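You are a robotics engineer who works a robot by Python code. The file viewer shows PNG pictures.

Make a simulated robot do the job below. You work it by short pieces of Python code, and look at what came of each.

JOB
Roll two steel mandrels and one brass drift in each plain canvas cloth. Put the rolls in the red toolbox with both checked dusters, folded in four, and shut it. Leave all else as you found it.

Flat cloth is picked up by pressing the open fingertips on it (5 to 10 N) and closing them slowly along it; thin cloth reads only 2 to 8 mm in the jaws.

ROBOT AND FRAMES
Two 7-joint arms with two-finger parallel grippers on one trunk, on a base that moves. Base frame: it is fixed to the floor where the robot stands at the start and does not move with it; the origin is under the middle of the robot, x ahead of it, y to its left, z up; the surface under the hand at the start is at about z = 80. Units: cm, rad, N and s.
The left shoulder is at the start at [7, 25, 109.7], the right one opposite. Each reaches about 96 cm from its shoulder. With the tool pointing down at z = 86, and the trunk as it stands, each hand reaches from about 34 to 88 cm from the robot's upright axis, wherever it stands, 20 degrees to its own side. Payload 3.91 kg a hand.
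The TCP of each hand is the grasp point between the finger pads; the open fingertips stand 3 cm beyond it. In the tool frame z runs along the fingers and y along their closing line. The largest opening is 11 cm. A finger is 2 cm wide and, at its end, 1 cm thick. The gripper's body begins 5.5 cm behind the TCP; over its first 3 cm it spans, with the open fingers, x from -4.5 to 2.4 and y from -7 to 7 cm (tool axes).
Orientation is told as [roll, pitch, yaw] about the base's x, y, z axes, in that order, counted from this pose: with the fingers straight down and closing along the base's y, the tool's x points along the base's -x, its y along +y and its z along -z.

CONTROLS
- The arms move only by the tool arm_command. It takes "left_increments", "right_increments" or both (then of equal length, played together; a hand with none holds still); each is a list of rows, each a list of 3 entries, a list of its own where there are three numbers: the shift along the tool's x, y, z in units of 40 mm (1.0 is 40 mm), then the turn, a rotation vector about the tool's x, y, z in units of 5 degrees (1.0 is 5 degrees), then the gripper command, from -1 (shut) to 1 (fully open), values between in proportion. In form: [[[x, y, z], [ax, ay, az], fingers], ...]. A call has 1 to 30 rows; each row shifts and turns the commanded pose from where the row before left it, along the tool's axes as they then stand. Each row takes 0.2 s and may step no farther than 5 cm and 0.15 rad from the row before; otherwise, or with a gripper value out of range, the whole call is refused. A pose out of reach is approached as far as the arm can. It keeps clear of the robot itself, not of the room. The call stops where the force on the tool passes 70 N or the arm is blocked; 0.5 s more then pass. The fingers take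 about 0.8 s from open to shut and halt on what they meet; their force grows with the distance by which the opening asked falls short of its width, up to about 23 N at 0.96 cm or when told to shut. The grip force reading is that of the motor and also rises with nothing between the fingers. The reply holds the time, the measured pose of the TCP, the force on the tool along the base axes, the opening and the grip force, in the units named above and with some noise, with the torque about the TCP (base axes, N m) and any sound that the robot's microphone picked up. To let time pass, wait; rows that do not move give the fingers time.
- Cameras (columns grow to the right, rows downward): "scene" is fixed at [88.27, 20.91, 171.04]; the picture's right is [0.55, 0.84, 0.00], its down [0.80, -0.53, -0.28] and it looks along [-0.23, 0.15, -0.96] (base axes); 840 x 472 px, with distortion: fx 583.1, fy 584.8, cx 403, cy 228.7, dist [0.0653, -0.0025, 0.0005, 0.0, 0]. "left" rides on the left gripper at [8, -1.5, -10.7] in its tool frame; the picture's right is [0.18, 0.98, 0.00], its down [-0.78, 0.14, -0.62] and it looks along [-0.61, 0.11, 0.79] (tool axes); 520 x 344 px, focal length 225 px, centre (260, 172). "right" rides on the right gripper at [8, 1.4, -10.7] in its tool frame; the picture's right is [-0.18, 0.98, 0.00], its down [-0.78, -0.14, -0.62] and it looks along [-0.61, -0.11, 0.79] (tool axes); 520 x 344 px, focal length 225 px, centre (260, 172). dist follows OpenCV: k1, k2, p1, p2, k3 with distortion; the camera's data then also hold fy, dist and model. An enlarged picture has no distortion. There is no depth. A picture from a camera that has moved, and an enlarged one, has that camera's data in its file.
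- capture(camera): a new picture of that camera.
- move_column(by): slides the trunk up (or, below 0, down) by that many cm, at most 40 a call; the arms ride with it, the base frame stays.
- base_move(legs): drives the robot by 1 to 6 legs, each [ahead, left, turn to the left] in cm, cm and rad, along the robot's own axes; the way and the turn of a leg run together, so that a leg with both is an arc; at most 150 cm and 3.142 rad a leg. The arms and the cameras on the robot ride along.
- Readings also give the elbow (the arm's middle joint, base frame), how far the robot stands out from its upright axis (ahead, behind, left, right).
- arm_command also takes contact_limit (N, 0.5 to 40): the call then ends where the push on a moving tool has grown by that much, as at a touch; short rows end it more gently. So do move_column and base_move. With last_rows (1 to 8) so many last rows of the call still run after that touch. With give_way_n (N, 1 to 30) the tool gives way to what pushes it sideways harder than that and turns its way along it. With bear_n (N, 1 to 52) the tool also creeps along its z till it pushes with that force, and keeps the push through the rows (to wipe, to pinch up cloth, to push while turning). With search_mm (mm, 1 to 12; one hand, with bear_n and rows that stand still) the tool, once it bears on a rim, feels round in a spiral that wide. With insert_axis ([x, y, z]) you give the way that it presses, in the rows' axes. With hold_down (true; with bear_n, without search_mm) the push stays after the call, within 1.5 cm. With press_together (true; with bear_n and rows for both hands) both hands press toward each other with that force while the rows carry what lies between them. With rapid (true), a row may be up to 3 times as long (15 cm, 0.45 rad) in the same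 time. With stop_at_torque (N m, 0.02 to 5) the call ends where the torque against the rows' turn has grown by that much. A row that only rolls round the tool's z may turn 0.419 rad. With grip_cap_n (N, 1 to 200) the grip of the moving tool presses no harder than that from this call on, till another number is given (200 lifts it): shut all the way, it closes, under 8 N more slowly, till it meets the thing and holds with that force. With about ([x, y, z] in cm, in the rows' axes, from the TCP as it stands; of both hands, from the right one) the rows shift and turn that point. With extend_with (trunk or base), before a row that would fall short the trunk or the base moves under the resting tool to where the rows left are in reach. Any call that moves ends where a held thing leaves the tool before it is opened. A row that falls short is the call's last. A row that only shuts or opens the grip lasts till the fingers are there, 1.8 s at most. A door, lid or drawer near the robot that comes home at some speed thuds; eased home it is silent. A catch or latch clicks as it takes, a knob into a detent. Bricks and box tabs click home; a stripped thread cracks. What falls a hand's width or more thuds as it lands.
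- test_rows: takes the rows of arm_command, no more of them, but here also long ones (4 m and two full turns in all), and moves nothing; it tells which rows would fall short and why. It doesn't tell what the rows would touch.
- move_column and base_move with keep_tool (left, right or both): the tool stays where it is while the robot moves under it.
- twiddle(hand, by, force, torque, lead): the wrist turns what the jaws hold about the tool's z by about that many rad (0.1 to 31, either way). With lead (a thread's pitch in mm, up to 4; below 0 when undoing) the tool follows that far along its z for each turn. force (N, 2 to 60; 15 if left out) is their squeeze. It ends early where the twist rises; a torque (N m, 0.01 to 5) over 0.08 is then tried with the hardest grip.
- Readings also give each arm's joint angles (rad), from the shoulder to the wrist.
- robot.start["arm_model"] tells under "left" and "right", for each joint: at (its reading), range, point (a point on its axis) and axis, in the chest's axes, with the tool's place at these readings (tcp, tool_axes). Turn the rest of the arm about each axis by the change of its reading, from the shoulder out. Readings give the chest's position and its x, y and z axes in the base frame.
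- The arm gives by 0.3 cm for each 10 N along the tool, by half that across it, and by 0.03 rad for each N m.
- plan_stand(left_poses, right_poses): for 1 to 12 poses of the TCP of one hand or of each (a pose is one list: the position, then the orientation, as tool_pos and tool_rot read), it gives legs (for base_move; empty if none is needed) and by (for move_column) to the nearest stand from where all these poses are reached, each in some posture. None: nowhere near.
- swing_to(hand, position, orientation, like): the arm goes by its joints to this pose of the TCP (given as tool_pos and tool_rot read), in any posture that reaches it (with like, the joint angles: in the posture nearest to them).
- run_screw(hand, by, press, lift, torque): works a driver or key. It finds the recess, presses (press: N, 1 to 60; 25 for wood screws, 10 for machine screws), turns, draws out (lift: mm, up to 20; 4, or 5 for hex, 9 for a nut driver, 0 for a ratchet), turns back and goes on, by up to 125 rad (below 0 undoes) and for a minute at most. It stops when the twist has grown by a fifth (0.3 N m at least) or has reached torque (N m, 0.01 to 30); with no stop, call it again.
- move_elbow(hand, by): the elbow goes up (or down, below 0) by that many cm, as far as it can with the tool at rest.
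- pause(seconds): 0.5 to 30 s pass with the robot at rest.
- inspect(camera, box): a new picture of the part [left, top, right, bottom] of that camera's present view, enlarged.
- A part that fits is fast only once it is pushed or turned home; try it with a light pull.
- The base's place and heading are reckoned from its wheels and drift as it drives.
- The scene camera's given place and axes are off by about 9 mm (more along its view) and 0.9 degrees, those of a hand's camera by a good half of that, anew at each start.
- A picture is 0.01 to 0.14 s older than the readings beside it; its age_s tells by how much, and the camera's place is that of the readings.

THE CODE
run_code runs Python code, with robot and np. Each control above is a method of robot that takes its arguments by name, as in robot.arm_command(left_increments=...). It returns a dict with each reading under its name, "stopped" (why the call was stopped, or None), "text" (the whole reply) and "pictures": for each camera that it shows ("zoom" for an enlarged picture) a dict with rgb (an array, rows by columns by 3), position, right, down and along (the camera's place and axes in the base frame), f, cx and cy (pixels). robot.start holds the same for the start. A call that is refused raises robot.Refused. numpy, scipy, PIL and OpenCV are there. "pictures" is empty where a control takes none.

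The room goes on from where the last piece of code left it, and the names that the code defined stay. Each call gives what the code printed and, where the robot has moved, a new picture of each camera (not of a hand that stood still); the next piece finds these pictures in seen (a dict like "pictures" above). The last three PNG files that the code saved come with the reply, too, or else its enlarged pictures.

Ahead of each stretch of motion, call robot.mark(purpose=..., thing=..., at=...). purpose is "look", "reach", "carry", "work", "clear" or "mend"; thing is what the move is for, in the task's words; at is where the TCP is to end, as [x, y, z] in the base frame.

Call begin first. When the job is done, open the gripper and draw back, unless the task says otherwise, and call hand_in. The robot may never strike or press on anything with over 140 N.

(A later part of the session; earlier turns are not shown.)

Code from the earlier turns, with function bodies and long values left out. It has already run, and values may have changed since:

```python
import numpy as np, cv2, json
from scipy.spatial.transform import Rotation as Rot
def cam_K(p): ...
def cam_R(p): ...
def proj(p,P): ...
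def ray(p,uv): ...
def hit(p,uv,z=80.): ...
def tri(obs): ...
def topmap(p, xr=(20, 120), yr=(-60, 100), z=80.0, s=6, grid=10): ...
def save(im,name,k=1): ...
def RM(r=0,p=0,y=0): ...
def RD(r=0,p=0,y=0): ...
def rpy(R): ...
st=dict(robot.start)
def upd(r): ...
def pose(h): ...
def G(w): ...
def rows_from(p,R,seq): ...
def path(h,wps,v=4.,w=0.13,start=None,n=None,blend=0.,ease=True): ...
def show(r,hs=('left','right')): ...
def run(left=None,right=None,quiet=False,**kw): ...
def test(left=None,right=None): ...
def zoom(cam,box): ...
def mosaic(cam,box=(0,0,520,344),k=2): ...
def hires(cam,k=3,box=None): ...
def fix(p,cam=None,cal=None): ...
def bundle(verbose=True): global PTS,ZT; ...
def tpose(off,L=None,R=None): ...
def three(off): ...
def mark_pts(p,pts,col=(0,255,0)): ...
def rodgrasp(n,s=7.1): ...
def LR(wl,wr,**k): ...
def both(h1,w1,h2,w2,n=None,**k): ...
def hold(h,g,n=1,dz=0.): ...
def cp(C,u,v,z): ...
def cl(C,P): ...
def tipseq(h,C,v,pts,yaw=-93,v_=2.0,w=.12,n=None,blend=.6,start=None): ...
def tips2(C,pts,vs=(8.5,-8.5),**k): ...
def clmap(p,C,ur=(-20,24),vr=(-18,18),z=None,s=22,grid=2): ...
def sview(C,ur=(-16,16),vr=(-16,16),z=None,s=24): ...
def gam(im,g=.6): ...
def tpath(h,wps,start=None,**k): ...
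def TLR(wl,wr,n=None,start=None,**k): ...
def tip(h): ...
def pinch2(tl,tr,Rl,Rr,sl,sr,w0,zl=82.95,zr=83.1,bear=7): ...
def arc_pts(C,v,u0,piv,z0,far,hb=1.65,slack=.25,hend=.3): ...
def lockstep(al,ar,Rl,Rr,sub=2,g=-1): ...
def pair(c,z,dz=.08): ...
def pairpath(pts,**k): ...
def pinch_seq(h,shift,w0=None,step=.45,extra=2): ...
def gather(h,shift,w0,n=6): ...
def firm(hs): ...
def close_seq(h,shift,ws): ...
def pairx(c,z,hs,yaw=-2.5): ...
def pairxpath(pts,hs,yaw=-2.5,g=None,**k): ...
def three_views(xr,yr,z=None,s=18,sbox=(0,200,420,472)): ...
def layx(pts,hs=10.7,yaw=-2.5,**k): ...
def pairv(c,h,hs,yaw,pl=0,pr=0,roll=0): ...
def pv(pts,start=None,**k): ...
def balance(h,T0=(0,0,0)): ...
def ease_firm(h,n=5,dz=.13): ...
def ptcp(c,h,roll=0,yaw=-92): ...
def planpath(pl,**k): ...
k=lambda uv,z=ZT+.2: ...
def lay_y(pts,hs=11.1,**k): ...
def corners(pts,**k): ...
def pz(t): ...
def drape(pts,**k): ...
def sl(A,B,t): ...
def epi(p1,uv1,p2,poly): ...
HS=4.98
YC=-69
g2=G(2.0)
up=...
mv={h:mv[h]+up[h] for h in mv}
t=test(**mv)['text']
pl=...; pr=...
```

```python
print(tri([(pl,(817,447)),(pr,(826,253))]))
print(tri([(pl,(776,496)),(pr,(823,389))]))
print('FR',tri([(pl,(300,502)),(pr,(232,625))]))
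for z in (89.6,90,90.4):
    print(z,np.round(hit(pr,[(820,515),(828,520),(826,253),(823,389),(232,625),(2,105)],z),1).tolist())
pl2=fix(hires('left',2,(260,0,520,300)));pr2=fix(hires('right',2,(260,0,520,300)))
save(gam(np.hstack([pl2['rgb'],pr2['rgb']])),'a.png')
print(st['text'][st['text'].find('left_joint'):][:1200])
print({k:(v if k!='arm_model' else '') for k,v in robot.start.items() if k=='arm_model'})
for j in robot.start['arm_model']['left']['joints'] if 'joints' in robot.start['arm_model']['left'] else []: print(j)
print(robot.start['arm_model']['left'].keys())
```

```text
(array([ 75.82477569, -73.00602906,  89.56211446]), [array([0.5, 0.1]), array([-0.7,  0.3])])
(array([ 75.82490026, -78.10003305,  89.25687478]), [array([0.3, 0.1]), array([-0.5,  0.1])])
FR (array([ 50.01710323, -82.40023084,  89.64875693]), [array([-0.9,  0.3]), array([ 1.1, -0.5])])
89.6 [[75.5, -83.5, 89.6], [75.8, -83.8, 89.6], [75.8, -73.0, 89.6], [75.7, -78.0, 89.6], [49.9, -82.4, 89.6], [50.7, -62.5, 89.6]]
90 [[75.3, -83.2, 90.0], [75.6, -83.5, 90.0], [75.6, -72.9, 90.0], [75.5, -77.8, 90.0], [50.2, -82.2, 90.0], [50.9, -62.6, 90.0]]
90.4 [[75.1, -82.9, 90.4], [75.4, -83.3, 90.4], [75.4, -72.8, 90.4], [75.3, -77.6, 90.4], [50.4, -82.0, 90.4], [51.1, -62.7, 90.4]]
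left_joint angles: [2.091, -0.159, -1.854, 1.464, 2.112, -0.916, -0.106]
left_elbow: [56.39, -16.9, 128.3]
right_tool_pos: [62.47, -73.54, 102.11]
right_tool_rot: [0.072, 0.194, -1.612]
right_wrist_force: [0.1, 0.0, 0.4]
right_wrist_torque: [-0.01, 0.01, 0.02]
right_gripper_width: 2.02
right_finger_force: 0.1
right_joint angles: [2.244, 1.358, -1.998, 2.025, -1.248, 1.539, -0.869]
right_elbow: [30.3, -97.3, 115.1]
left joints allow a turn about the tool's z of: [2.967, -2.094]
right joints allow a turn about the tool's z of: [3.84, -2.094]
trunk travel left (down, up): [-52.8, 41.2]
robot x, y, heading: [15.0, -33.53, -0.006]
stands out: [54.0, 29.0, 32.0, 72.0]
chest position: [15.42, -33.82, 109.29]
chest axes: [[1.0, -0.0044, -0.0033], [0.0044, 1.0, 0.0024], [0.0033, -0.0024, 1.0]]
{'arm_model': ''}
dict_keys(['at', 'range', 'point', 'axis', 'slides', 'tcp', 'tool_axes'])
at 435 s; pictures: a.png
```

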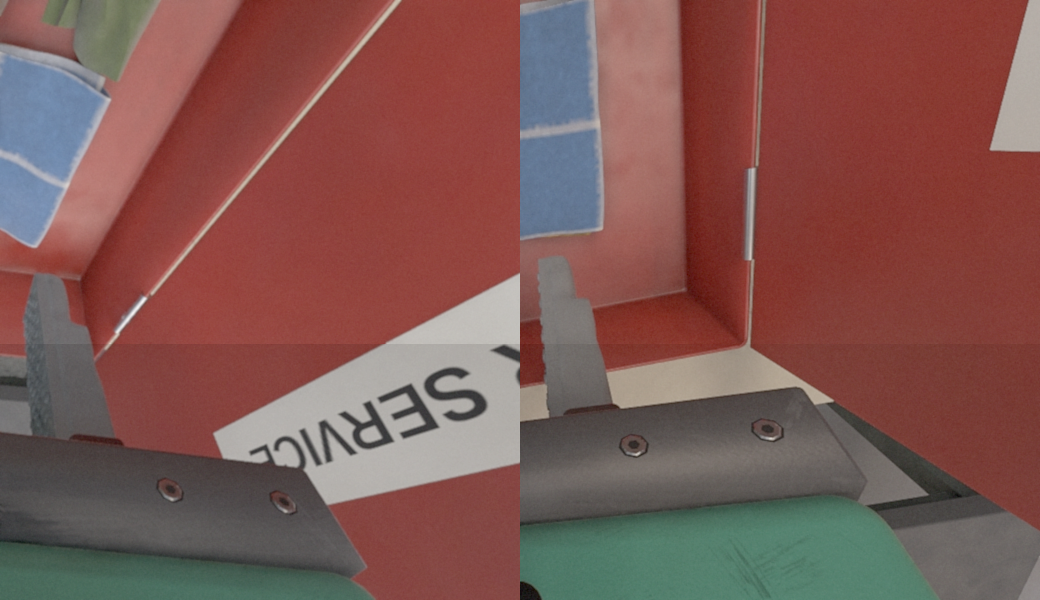

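```python
H0=np.array([76.35,-58.3,89.9]);EE=np.array([np.sin(np.radians(2)),np.cos(np.radians(2)),0]);FF=np.array([-EE[1],EE[0],0]);ZZ=np.array([0,0,1.])
def uu(t): t=np.radians(t);return np.cos(t)*FF+np.sin(t)*ZZ
def nn(t): t=np.radians(t);return -np.sin(t)*FF+np.cos(t)*ZZ
def frame(z,y):
    z=z/np.linalg.norm(z);y=y-z*(y@z);y/=np.linalg.norm(y);return np.array([np.cross(y,z),y,z]).T
def pz2(p,R): return list(map(float,np.r_[p,Rot.from_matrix(R@RD(0,0,0).T).as_euler('xyz')]))
def side_handle(t,phi,flip,ye=2.5):
    ph=np.radians(phi);z=-(np.cos(ph)*nn(t)+np.sin(ph)*EE)
    R=frame(z,flip*uu(t));return H0+12.9*uu(t)+3*nn(t)+ye*EE-1.8*z,R
def side_edge(t,al,flip,r=22.5):
    a=np.radians(al);z=-(np.cos(a)*EE+np.sin(a)*uu(t))
    R=frame(z,flip*nn(t));return H0+r*uu(t)+.2*nn(t)+23.4*EE-3*z,R
import warnings;warnings.filterwarnings('ignore')
for phi in (50,60,68):
    for flip in (1,-1):
        P=[pz2(*side_handle(t,phi,flip)) for t in (101,80,60,40,20,0)]
        print('handle',phi,flip,np.round(side_handle(0,phi,flip)[1][:,0],1),robot.plan_stand(left_poses=P)['text'].replace('\n',' '))
for al in (0,20,35):
    for flip in (1,-1):
        P=[pz2(*side_edge(t,al,flip)) for t in (101,80,60,40,20,3)]
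        print('edge',al,flip,np.round(side_edge(90,al,flip)[1][:,0],1),robot.plan_stand(left_poses=P)['text'].replace('\n',' '))
```

```text
handle 50 1 [-0.  -0.6  0.8] legs: [[15.0, -15.0, 0.0]] by: 0.0
handle 50 -1 [ 0.   0.6 -0.8] legs: [[15.0, -15.0, 0.0]] by: 0.0
handle 60 1 [-0.  -0.5  0.9] legs: [[15.0, -7.5, 0.0]] by: 0.0
handle 60 -1 [ 0.   0.5 -0.9] legs: [[15.0, -7.5, 0.0]] by: 0.0
handle 68 1 [-0.  -0.4  0.9] legs: [[15.0, 0.0, 0.0]] by: 0.0
handle 68 -1 [ 0.   0.4 -0.9] legs: [[15.0, 0.0, 0.0]] by: 0.0
edge 0 1 [ 0. -0. -1.] legs: [] by: 0.0
edge 0 -1 [-0.  0.  1.] legs: [] by: 0.0
edge 20 1 [ 0.   0.3 -0.9] legs: [] by: 0.0
edge 20 -1 [-0.  -0.3  0.9] legs: [] by: 0.0
edge 35 1 [ 0.   0.6 -0.8] legs: [] by: 10.0
edge 35 -1 [-0.  -0.6  0.8] legs: [] by: 10.0
at 435 s; pictures: scene
```

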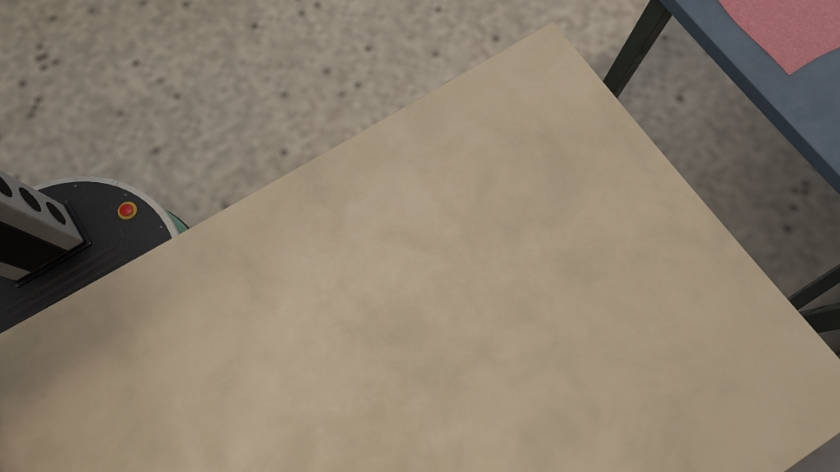

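```python
pE,QE=side_edge(101,20,1,r=21.5)
tE=pE+3*QE[:,2];print(np.round(tE,1),np.round(QE,2))
pre=tE-7*QE[:,2]
_,Rl=pose('left');_,Rr=pose('right');g4=G(4.0)
wl=[((64,-42,107),sl(Rl,QE,.45),None),((71,-25.5,112.5),sl(Rl,QE,.85),None),(pre,QE,None)]
wr=[((56,-68,107),RD(0,5,-92),None),((53,-60,112.5),RD(-5,0,-92),None)]
mv=TLR(wl,wr,v=3.4,blend=1.2)
mv={h:[(p,R,g4) for p,R,_ in q] for h,q in mv.items()}
t=test(**mv)['text'];print(len(mv['left']),t[:900])
if 'every row' in t:
    robot.mark(purpose='reach',thing='lid of the red toolbox',at=list(map(float,pE)))
    r=run(**mv)
    pl=fix(hires('left',3,(100,0,420,230)));save(gam(pl['rgb']),'a.png')
    pr=fix(hires('right',2,(100,0,520,260)));save(gam(pr['rgb']),'b.png')
```

```text
[ 81.5 -35.1 111. ] [[-0.17  0.98 -0.1 ]
 [ 0.35 -0.03 -0.94]
 [-0.92 -0.19 -0.34]]
TEST 16 rows: every row is in reach
16 every row is in reach
t 439.2 stopped: None
  left pos [82.52, -25.63, 114.15] rot [-30.4 -67.4 -63.8] F [0.0, 0.4, -0.4] T [-0.06, 0.01, 0.0] w 4.03 gf 0.0 elb [55.7, 13.31, 109.5]
  right pos [53.24, -60.09, 115.49] rot [ -5.    0.4 -92. ] F [0.2, 0.3, 0.0] T [-0.04, 0.03, 0.01] w 4.01 gf 0.0 elb [36.31, -91.69, 126.9]
  > left joints allow a turn about the tool's z of: [2.443, -4.014]
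  > right joints allow a turn about the tool's z of: [3.665, -2.618]
at 439 s; pictures: scene, right, left, a.png, b.png
```

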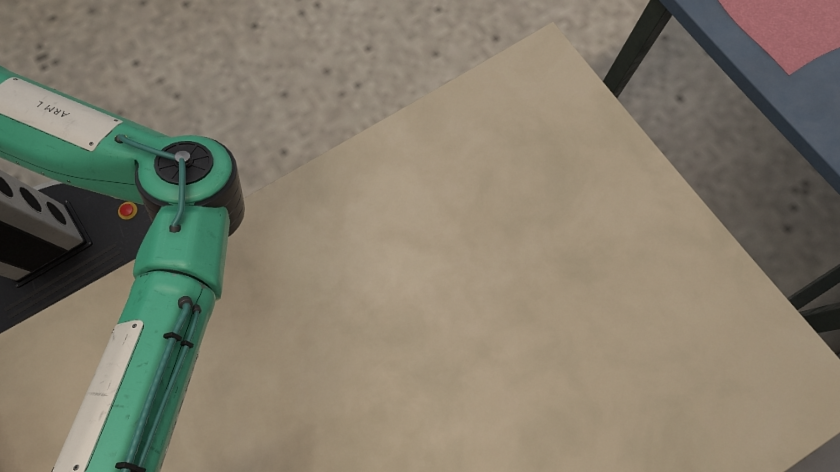

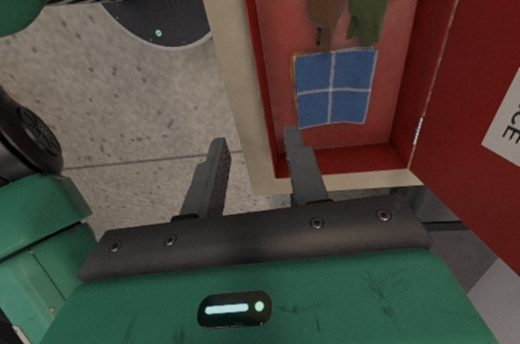

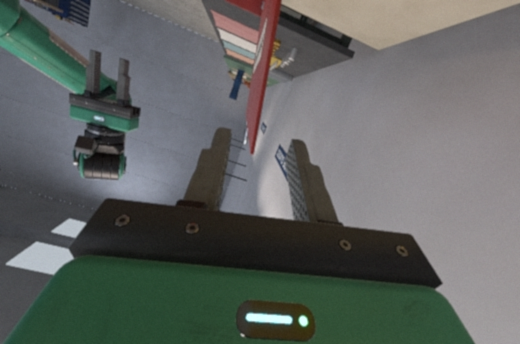

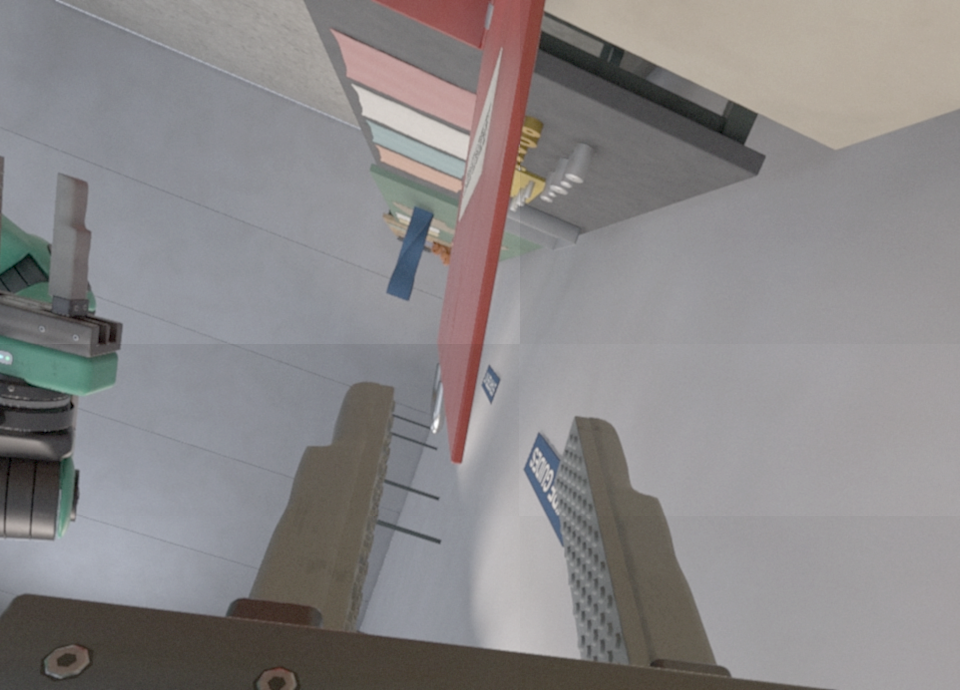

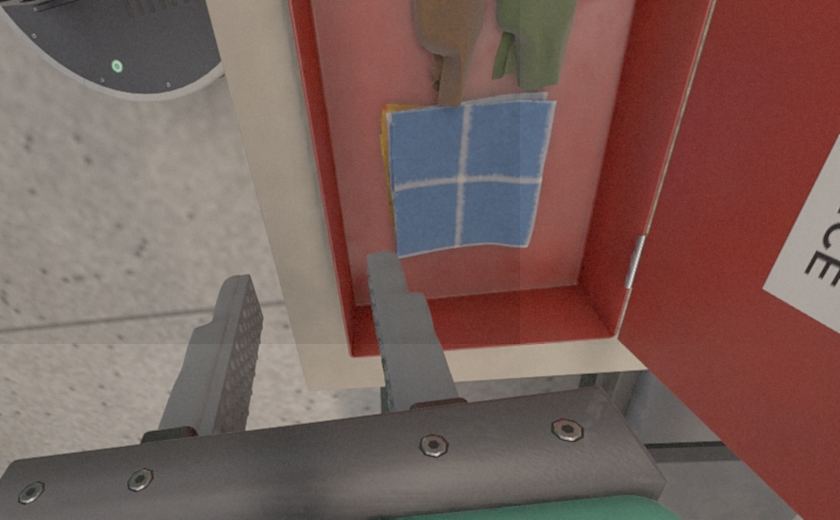

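```python
def lidc(X):
    d=np.array(X)-H0;a=d@FF;b=d@ZZ
    return np.round([np.hypot(a,b),np.degrees(np.arctan2(b,a)),d@EE],2)
def hit_e(p,uv,e):
    d=ray(p,uv)[0];o=np.array(p['position']);t=(e-(o-H0)@EE)/(d@EE);return o+d*t
for uv in [(451,461),(462,461),(525,0),(543,0)]:
    print(uv,np.round(hit_e(pl,uv,25.2),1),lidc(hit_e(pl,uv,25.2)))
print('far corner',lidc(hit_e(pl,(440,338),-25.2)))
print('handle near',lidc(hit_e(pl,(435,433),5)),'far',lidc(hit_e(pl,(437,368),-5)))
z=fix(hires('left',6,(215,95,300,165)));save(gam(z['rgb']),'a.png')
```

```text
(451, 461) [ 82.2 -33.3 115. ] [ 25.61 101.11  25.2 ]
(462, 461) [ 82.5 -33.3 114.9] [ 25.56 101.87  25.2 ]
(525, 0) [ 79.8 -33.2 103.1] [ 13.39 100.87  25.2 ]
(543, 0) [ 80.2 -33.2 102.9] [ 13.31 102.82  25.2 ]
far corner [ 25.41 100.09 -25.2 ]
handle near [ 28.96 100.79   5.  ] far [26.2  99.97 -5.  ]
at 439 s; pictures: a.png
```

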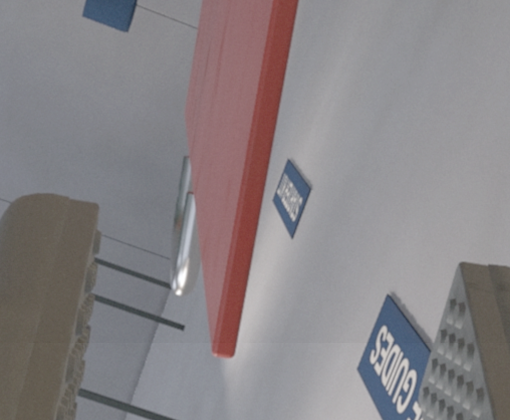

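```python
QH=RD(-17,0,-92);gH=G(2.2)
def bar(t,r=28.6,e=0.): return H0+r*uu(t)+e*EE
wait=np.array([48.5,-57.5,112])
tst=tpath('right',[(wait,QH,None),(bar(20)+1.3*QH[:,2],QH,None),(bar(0)+1.3*QH[:,2],RD(-12,0,-92),None)],v=4)
print(test(right=tst)['text'][:500])
def edge_pose(t,r=21.3):
    a=np.radians(20);z=-(np.cos(a)*EE+np.sin(a)*uu(t));R=frame(z,nn(t))
    return H0+r*uu(t)+23.2*EE-3*z,R
pE,QE=edge_pose(101.5)
slf=path('left',[(pE,QE,None)],v=1.8);slf=[(p,R,g4) for p,R,_ in slf]
sr=[(p,R,gH) for p,R,_ in tpath('right',[(wait,QH,None)],n=len(slf))]
arc=[edge_pose(t)+(-1,) for t in np.linspace(101.5,20,14)[1:]]
print(test(left=slf+arc)['text'][:500])
```

```text
TEST 9 rows: every row is in reach
every row is in reach
TEST 19 rows: every row is in reach
every row is in reach
at 439 s; pictures: scene
```

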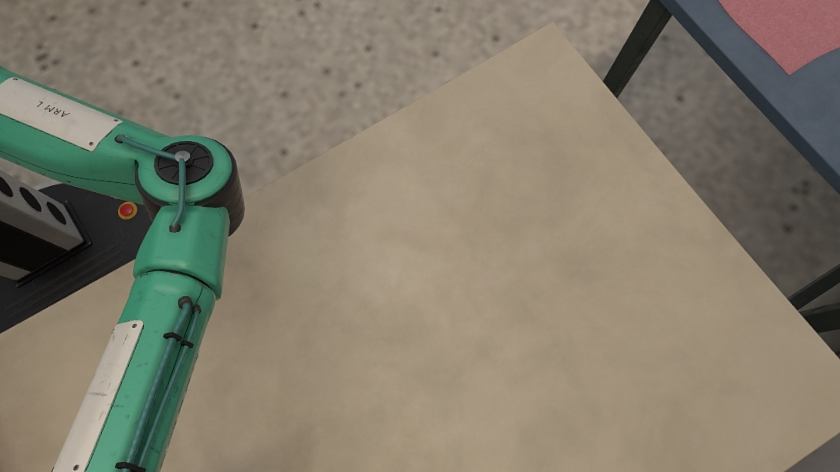

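```python
pE,QE=edge_pose(101.0)
slf=path('left',[(pE,QE,None)],v=1.8);gF=G(.9)
slf=[(p,R,g4 if i<len(slf)-2 else G(2.2)) for i,(p,R,_) in enumerate(slf)]+[(pE,QE,gF)]
sr=[(p,R,gH) for p,R,_ in tpath('right',[(wait,QH,None)],n=len(slf)-1)]
r=run(left=slf,right=sr)
pl=fix(hires('left',3,(180,40,350,200)));save(gam(pl['rgb']),'a.png')
```

```text
t 441.9 stopped: None
  left pos [81.55, -32.44, 111.84] rot [-28.8 -67.4 -65.2] F [1.8, 0.6, 0.0] T [-0.03, -0.05, 0.05] w 0.94 gf 0.8 elb [57.4, 10.39, 108.71]
  right pos [49.44, -57.58, 114.91] rot [-17.   -0.3 -91.8] F [0.2, 0.4, 0.0] T [-0.04, 0.0, 0.03] w 2.21 gf 0.0 elb [38.0, -90.29, 127.6]
  > left joints allow a turn about the tool's z of: [2.443, -4.014]
  > right joints allow a turn about the tool's z of: [3.665, -2.793]
at 442 s; pictures: scene, right, left, a.png
```

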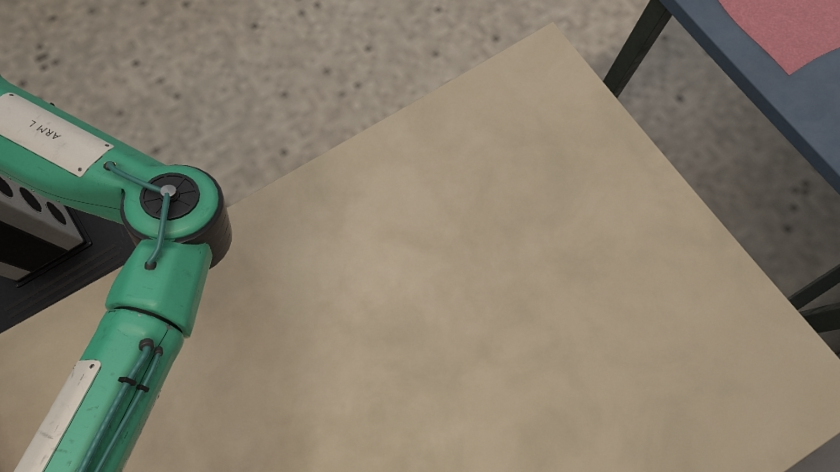

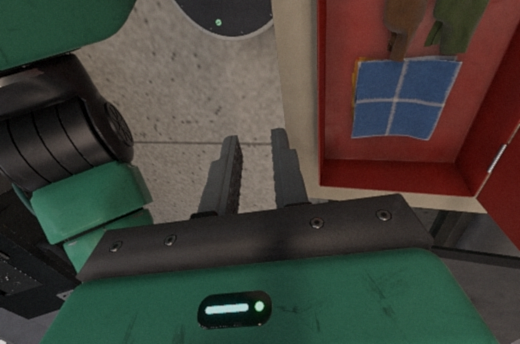

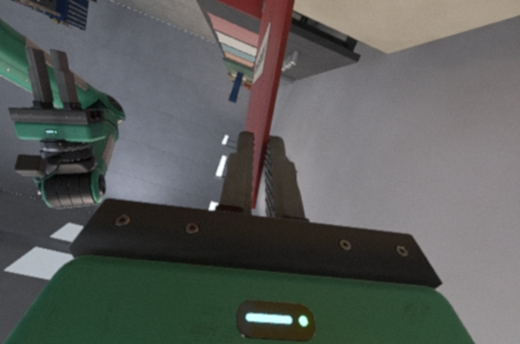

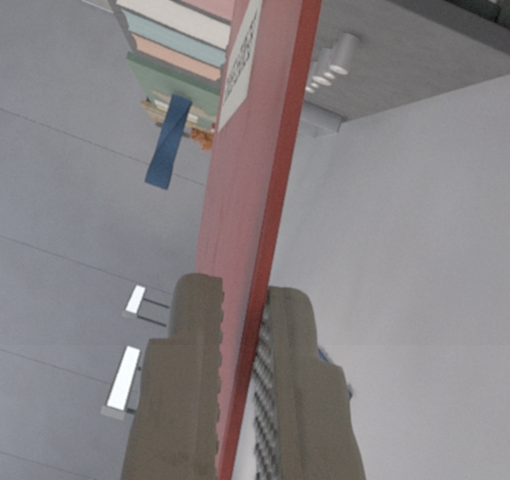

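```python
robot.mark(purpose='work',thing='shut the lid of the red toolbox',at=list(map(float,edge_pose(18)[0])))
w_=np.ones(19);w_[0]=w_[-1]=.35;w_[1]=w_[-2]=.7
ths=101-83*np.cumsum(w_)/w_.sum()
arc=[edge_pose(t)+(gF,) for t in ths]
t=test(left=arc)['text'];print(t[:300])
if 'every row' in t:
    r=run(left=arc);print([l for l in r['text'].split('\n') if 'sound' in l.lower() or 'heard' in l.lower()])
    pr=fix(hires('right',3,(150,0,450,220)));save(gam(pr['rgb']),'a.png')
    pl=fix(hires('left',3,(100,0,420,230)));save(gam(pl['rgb']),'b.png')
```

```text
TEST 19 rows: every row is in reach
every row is in reach
t 446.0 stopped: None
  left pos [55.91, -31.62, 96.85] rot [  83.5  -17.  -160.8] F [-0.4, 0.2, -3.3] T [-0.04, -0.05, -0.04] w 0.94 gf 1.2 elb [43.2, 22.7, 95.7]
  > left joints allow a turn about the tool's z of: [4.363, -4.887]
[]
at 446 s; pictures: scene, left, a.png, b.png
```

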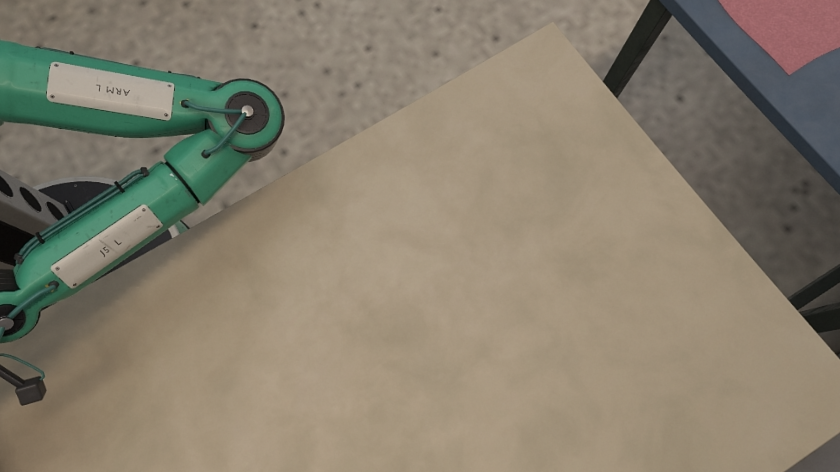

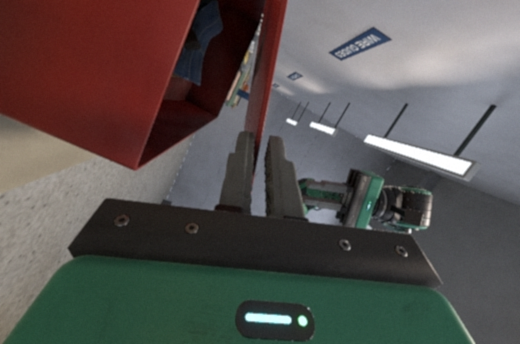

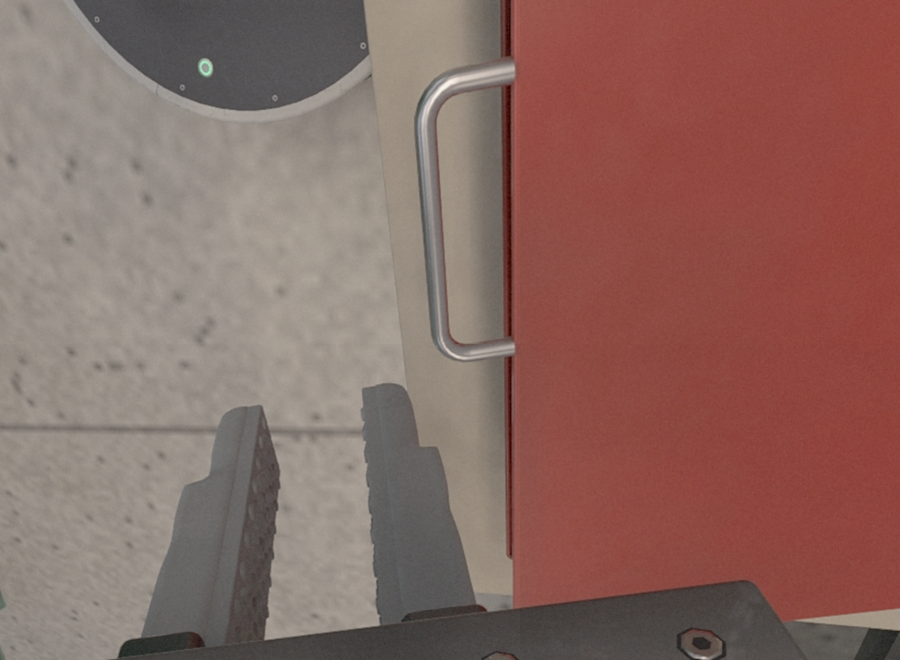

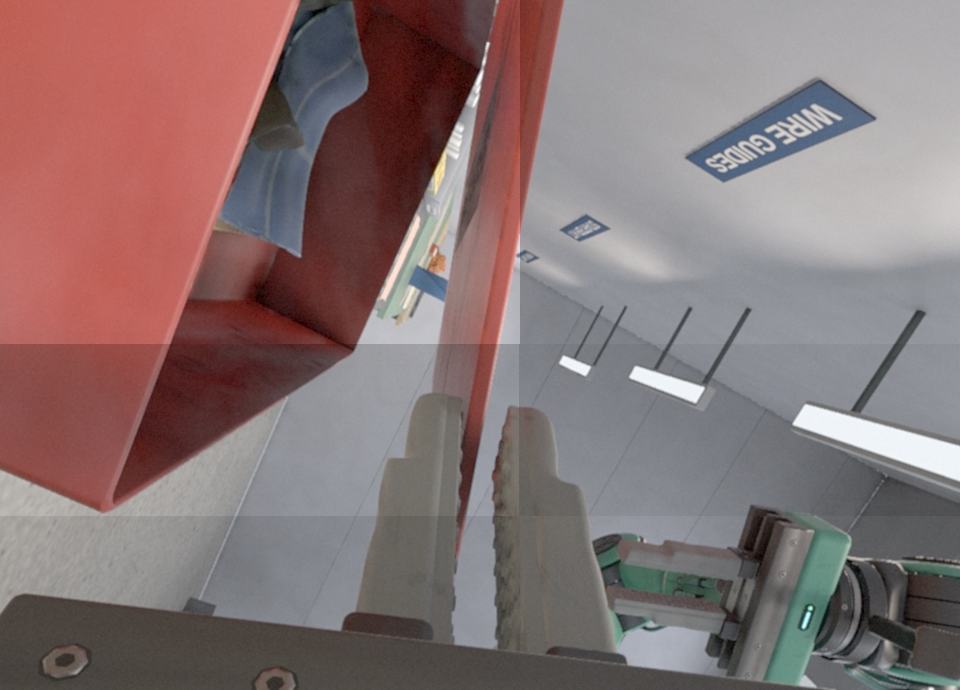

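```python
def hit_y(p,uv,y):
    d=ray(p,uv)[0];o=np.array(p['position']);return np.round(o+d*(y-o[1])/d[1],1)
print('cam',np.round(pl['position'],1))
for nm,uv,y in [('blue FR',(300,255),-75.5),('blue RR',(367,75),-75.5),('blue mid',(312,170),-75.5),('floor FR',(260,302),-82.2),('rim FR',(355,349),-82.3),('rim RR',(480,68),-83.3),('rim FL',(105,510),-32.4),('blue FL',(220,220),-62)]:
    print(nm,hit_y(pl,uv,y))
def hit_lid(p,uv,t,dn=0):
    d=ray(p,uv)[0];o=np.array(p['position']);n=nn(t);return o+d*((H0+dn*n-o)@n)/(d@n)
for uv in [(427,130),(433,220),(439,320),(514,70),(514,347),(514,210),(422,220),(443,220)]:
    X=hit_lid(pr,uv,17.4);print(uv,np.round(X,2),lidc(X))
z=fix(hires('left',6,(160,0,240,100)));save(gam(z['rgb']),'a.png')
```

```text
cam [ 59.8 -19.   94.3]
blue FR [ 55.3 -75.5  83.7]
blue RR [ 68.7 -75.5  83.2]
blue mid [ 61.2 -75.5  82.2]
floor FR [ 49.6 -82.2  80.9]
rim FR [ 49.8 -82.3  89.9]
rim RR [ 74.8 -83.3  89.5]
rim FL [ 52.3 -32.4  90.2]
blue FL [ 56.  -62.   81.5]
(427, 130) [ 49.13 -54.02  98.47] [28.66 17.4   3.33]
(433, 220) [ 48.97 -57.    98.49] [28.72 17.4   0.34]
(439, 320) [ 48.74 -60.92  98.52] [28.82 17.4  -3.58]
(514, 70) [ 52.03 -52.9   97.58] [25.67 17.4   4.55]
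(514, 347) [ 51.55 -62.77  97.62] [25.81 17.4  -5.34]
(514, 210) [ 51.81 -57.3   97.6 ] [25.73 17.4   0.14]
(422, 220) [ 48.59 -56.91  98.61] [29.12 17.4   0.42]
(443, 220) [ 49.32 -57.08  98.38] [28.35 17.4   0.27]
at 446 s; pictures: a.png
```

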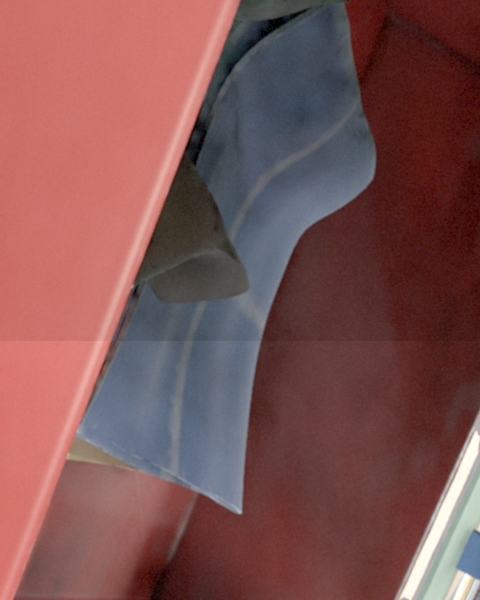

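```python
Bc=bar(17.4,28.72,-.4);print(np.round(Bc,2))
tg=Bc+1.3*QH[:,2]
sr=tpath('right',[(tg-6*QH[:,2],QH,None),(tg,QH,None)],v=2.2,blend=.8);sr=[(p,R,gH) for p,R,_ in sr]
t=test(right=sr)['text'];print(t[:300])
if 'every row' in t:
    robot.mark(purpose='reach',thing='handle on the lid of the red toolbox',at=list(map(float,tg-3*QH[:,2])))
    r=run(right=sr)
    pr=fix(hires('right',4,(170,30,370,202)));save(gam(pr['rgb']),'a.png')
    p_,R_=pose('right');print(proj(pr,p_+1.7*R_[:,2]),proj(pr,p_+1.7*R_[:,2]+3*R_[:,0]))
```

```text
[ 48.95 -57.74  98.49]
TEST 8 rows: every row is in reach
every row is in reach
t 448.1 stopped: None
  right pos [49.31, -57.72, 100.06] rot [-16.9   0.2 -91.8] F [0.0, 0.5, 0.0] T [-0.03, -0.03, 0.02] w 2.21 gf 0.0 elb [40.11, -91.81, 122.51]
  > right joints allow a turn about the tool's z of: [3.491, -2.793]
[[341.77753655 492.42953809]] [[301.84691552 322.64100497]]
at 448 s; pictures: scene, right, a.png
```

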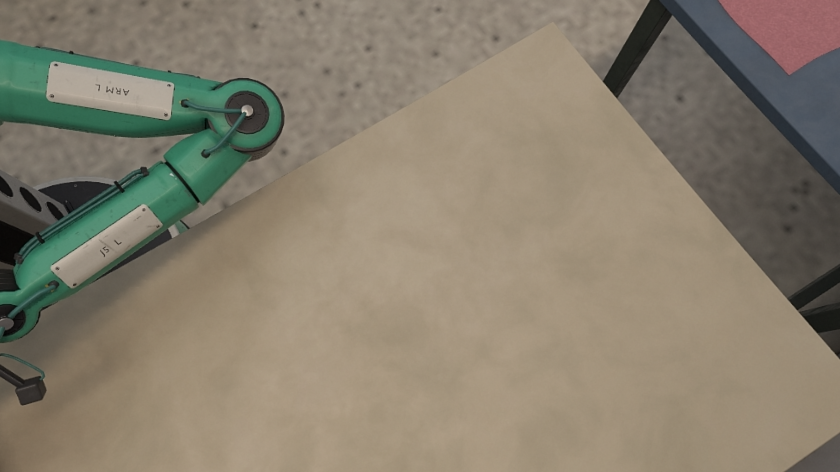

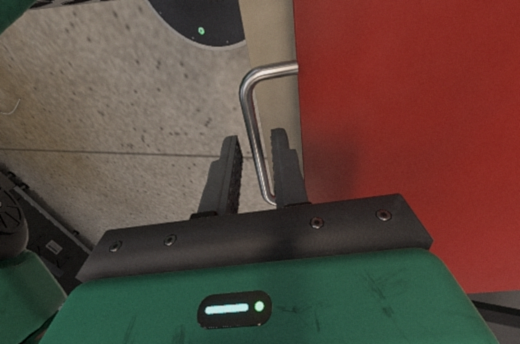

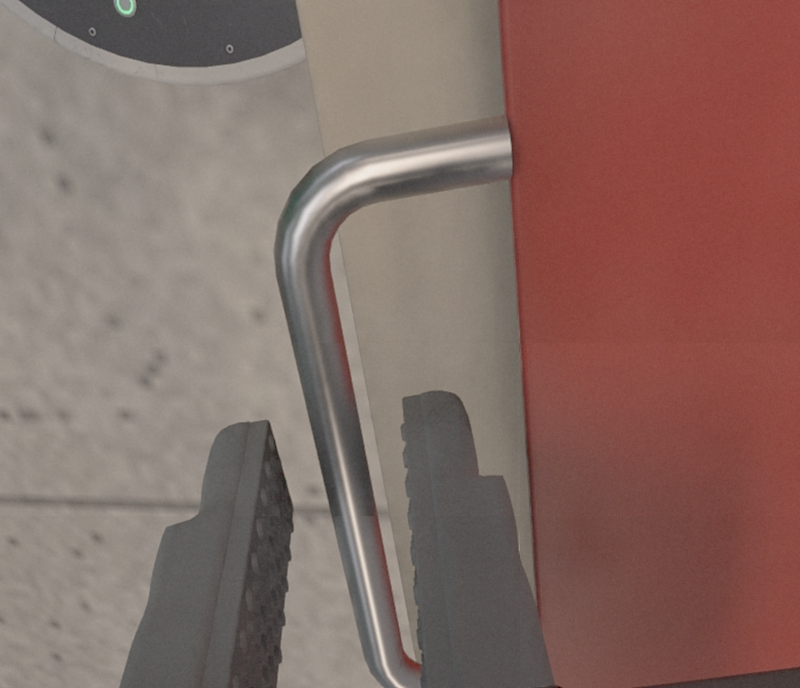

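```python
X=hit_lid(pr,(512,148),17.4);print(lidc(X))
p_,R_=pose('right')
r=run(right=[(p_+[.08,0,0],QH,-1)])
```

```text
[25.65 17.4   4.48]
t 448.6 stopped: None
  right pos [49.51, -57.72, 100.08] rot [-17.2  -0.2 -92. ] F [2.3, 0.3, 0.1] T [0.0, -0.05, 0.22] w 0.77 gf 22.8 elb [40.19, -91.71, 122.6]
  > right joints allow a turn about the tool's z of: [3.491, -2.793]
at 449 s; pictures: scene, right
```

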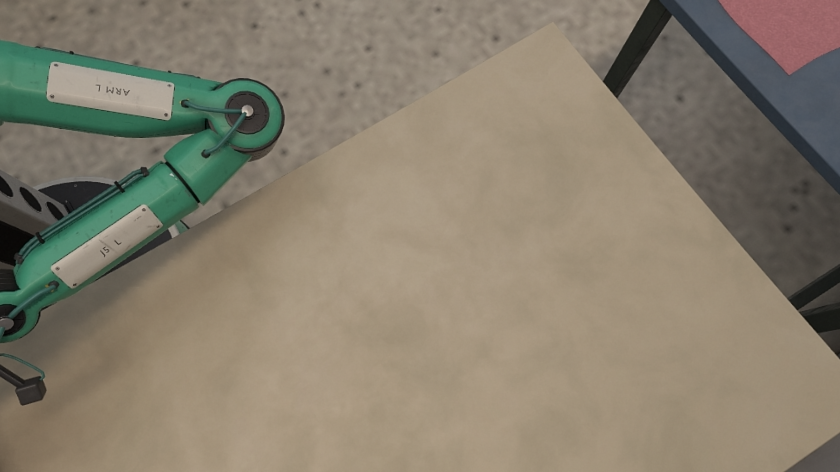

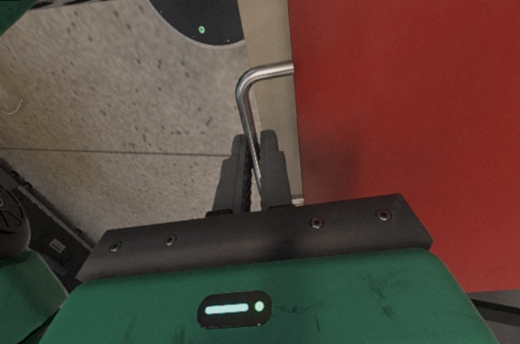

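```python
pL,RL=pose('left');g25=G(2.6)
slf=[(pL+.3*EE,RL,g25)]+[(p,R,g25) for p,R,_ in path('left',[(pL+4*EE,RL,None),(pL+12*EE+[2.5,0,0],RL,None)],v=2.6,start=(pL+.3*EE,RL,g25),blend=.8)]
t=test(left=slf)['text'];print(t[:300])
if 'every row' in t:
    robot.mark(purpose='clear',thing='lid of the red toolbox',at=list(map(float,slf[-1][0])))
    r=run(left=slf);show(r,['right'])
    p_,R_=pose('right');Bn=p_+1.7*R_[:,2];rc,tc,ec=lidc(Bn);print(rc,tc,ec)
    def hp(t):
        Q=RD(-17+7*(tc-t)/tc,0,-92);return (bar(t,rc,ec)-1.7*Q[:,2],Q,-1)
    s1=[hp(t) for t in (tc-1,tc-3.2,tc-5.8,tc-8.4,tc-11,tc-13.2,tc-14.6)]
    t=test(right=s1+[hp(0),hp(-1)])['text'];print(t[:300])
    if 'every row' in t and not r['stopped']:
        robot.mark(purpose='work',thing='shut the lid of the red toolbox',at=list(map(float,hp(0)[0])))
        r=run(right=s1)
        s2_=[hp(t) for t in np.arange(tc-15.1,-1.6,-.45)]
        r=run(right=s2_,contact_limit=3.0);print(r['text'][:400])
        p_,R_=pose('right');print(lidc(p_+1.7*R_[:,2]))
        pl=fix(hires('left',3,(100,0,420,230)));save(gam(pl['rgb']),'b.png')
```

```text
TEST 7 rows: every row is in reach
every row is in reach
t 451.2 stopped: None
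  left pos [58.87, -19.72, 96.76] rot [  83.4  -17.3 -160.7] F [0.0, 0.4, -0.6] T [-0.1, -0.02, -0.03] w 2.56 gf 0.1 elb [35.3, 29.2, 109.3]
  > left joints allow a turn about the tool's z of: [4.189, -4.014]
t 451.2 stopped: None
  right pos [49.5, -57.73, 100.0] rot [-17.2  -0.2 -91.9] F [0.9, 1.2, 0.1] T [0.03, -0.06, 0.21] w 0.77 gf 22.8 elb [40.19, -91.71, 122.6]
  > left joints allow a turn about the tool's z of: [4.189, -4.014]
28.64 17.22 -0.37
TEST 9 rows: every row is in reach
every row is in reach
t 453.5 stopped: None
  right pos [48.08, -57.66, 92.89] rot [-11.2   0.1 -92. ] F [2.7, 2.6, 0.1] T [-0.06, -0.08, 0.25] w 0.77 gf 23.1 elb [40.6, -92.31, 119.98]
  > right joints allow a turn about the tool's z of: [3.316, -2.793]
t 455.3 stopped: stopped in row 7 (right hand): the force on the tool changed by as much as was asked; the commanded pose now lies on the row's line, as far along as the tool got
  right pos [48.01, -57.65, 91.96] rot [ -9.9   0.  -91.8] F [2.5, 0.9, -0.1] T [0.0, -0.03, 0.09] w 0.77 gf 23.0 elb [40.91, -92.29, 119.6]
  > right joints allow a turn about the tool's z of: [3.316, -2.793]
  > stopped in row 7 (right hand): the force on the tool changed by as much as was asked; the commanded pose now lies on the row's line, as far along as the tool got
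time: 455.3
left_tool_pos: [58.88, -19.72, 96.76]
left_tool_rot: [1.457, -0.302, -2.805]
left_wrist_force: [0.1, 0.5, -0.8]
left_wrist_torque: [-0.11, -0.03, -0.04]
left_gripper_width: 2.56
left_finger_force: 0.0
left_joint angles: [1.634, 1.286, -1.997, 2.36, 0.524, 0.223, -0.504]
left_elbow: [35.31, 29.2, 109.19]
right_tool_pos: [48.01, -57.65, 91.96]
right_tool_rot: [-0.173, 0.0, -1.602]
right_
[28.64  0.77 -0.34]
at 455 s; pictures: scene, right, left, b.png
```

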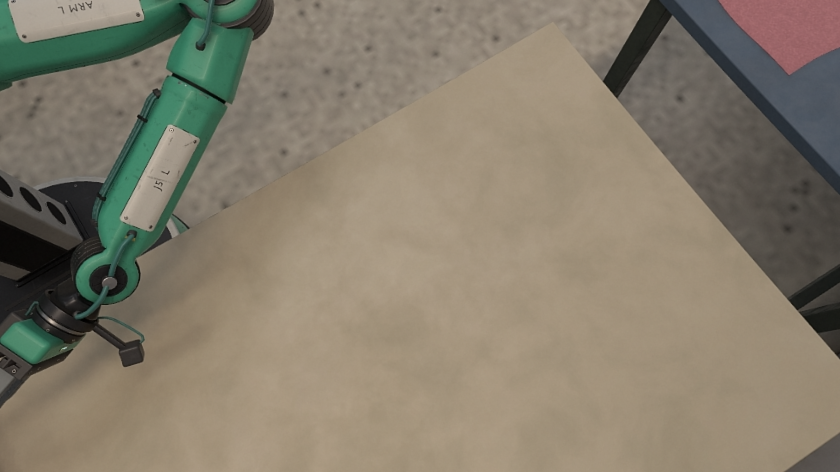

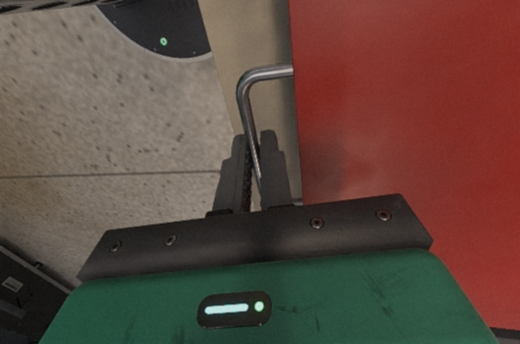

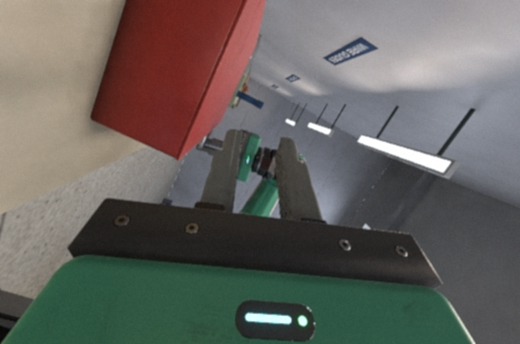

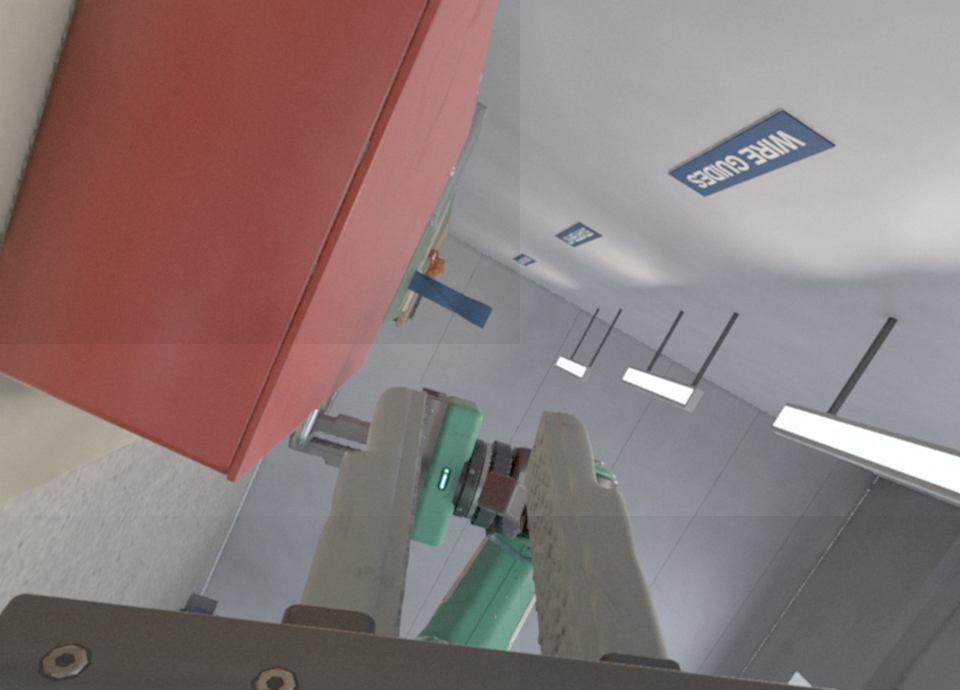

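```python
p_,R_=pose('right');g2=G(2.0);g6=G(6)
robot.mark(purpose='clear',thing='shut red toolbox',at=[49,-58,110])
sr=[(p_+[0,0,.12*(i+1)],R_,g2) for i in range(2)]
up=path('right',[(p_-4*R_[:,2],R_,None),((49.5,-57.7,110),R_,None)],v=3.2,start=sr[-1],blend=.8)
sr+=[(p,R,g2 if p[2]<97 else g6) for p,R,_ in up]
pL,RL=pose('left')
slf=[(p,R,g6) for p,R,_ in path('left',[(pL+[0,2,6],RL,None)],n=len(sr))]
t=test(left=slf,right=sr)['text'];print(t[:300])
if 'every row' in t:
    r=run(left=slf,right=sr);print([l for l in r['text'].split('\n') if 'sound' in l.lower() or 'heard' in l.lower()])
    robot.pause(seconds=.5)
    pl=fix(hires('left',3,(0,0,320,230)));save(gam(pl['rgb']),'b.png')
    pr=fix(hires('right',2,(0,0,520,260)));save(gam(pr['rgb']),'a.png')
```

```text
TEST 9 rows: every row is in reach
every row is in reach
t 458.2 stopped: None
  left pos [58.89, -17.68, 102.73] rot [  83.5  -17.3 -160.6] F [-0.2, 0.5, -0.8] T [-0.1, -0.03, -0.01] w 5.96 gf 0.1 elb [32.31, 29.99, 112.89]
  right pos [49.37, -57.8, 109.85] rot [ -9.9  -0.1 -92.4] F [0.1, 0.0, -0.4] T [0.01, 0.03, 0.0] w 5.98 gf 0.1 elb [37.31, -91.69, 125.81]
  > left joints allow a turn about the tool's z of: [4.363, -3.491]
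  > right joints allow a turn about the tool's z of: [3.665, -2.967]
[]
at 459 s; pictures: scene, right, left, b.png, a.png
```

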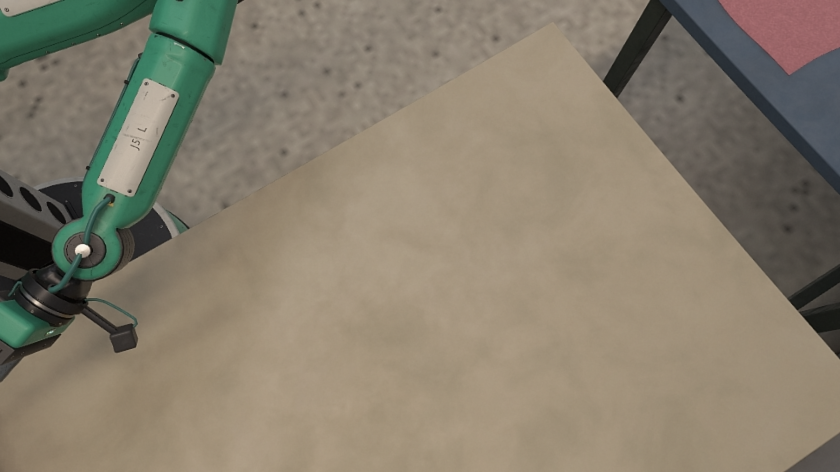

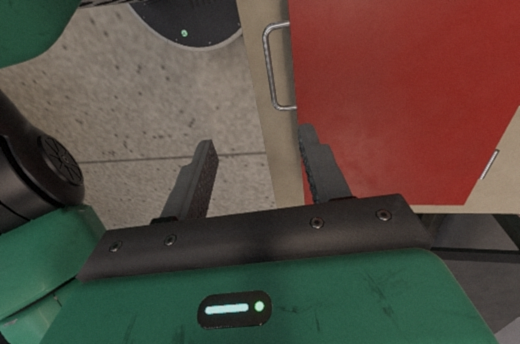

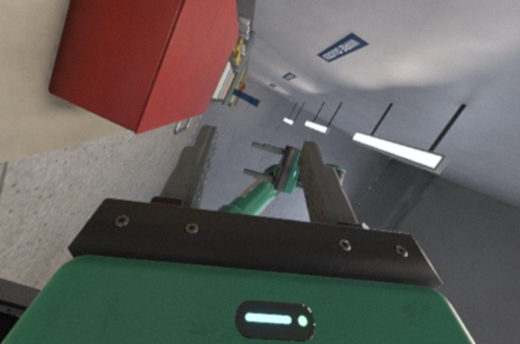

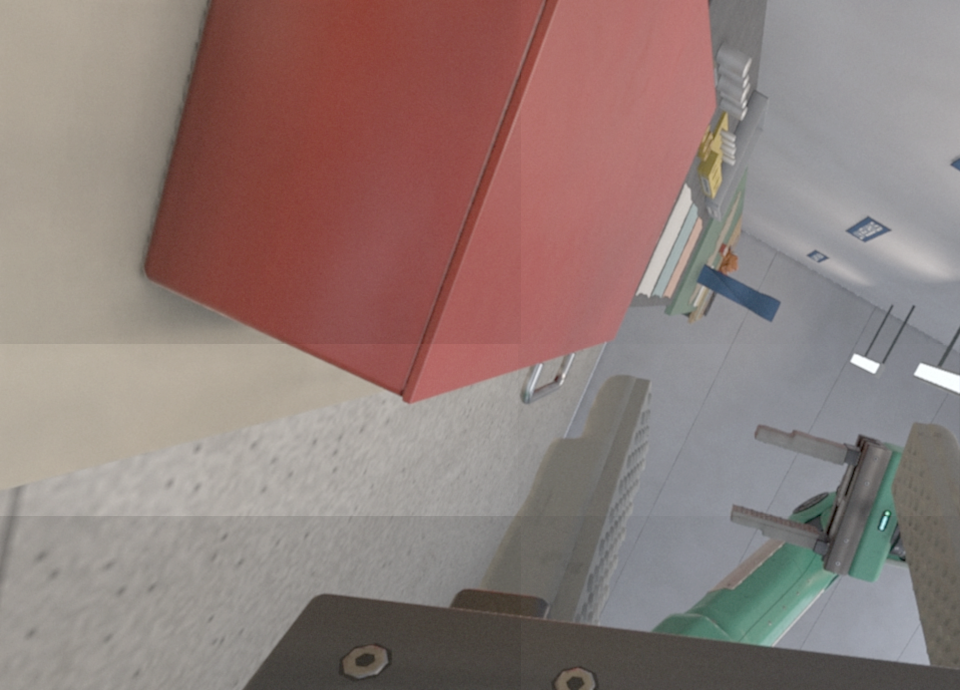

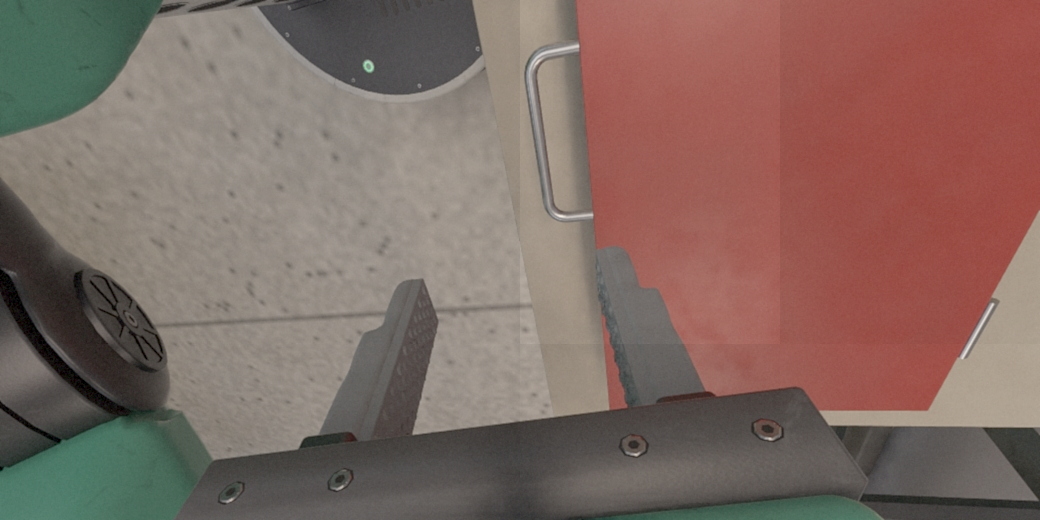

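Request:
hand_in()

```text
Handed in.
```

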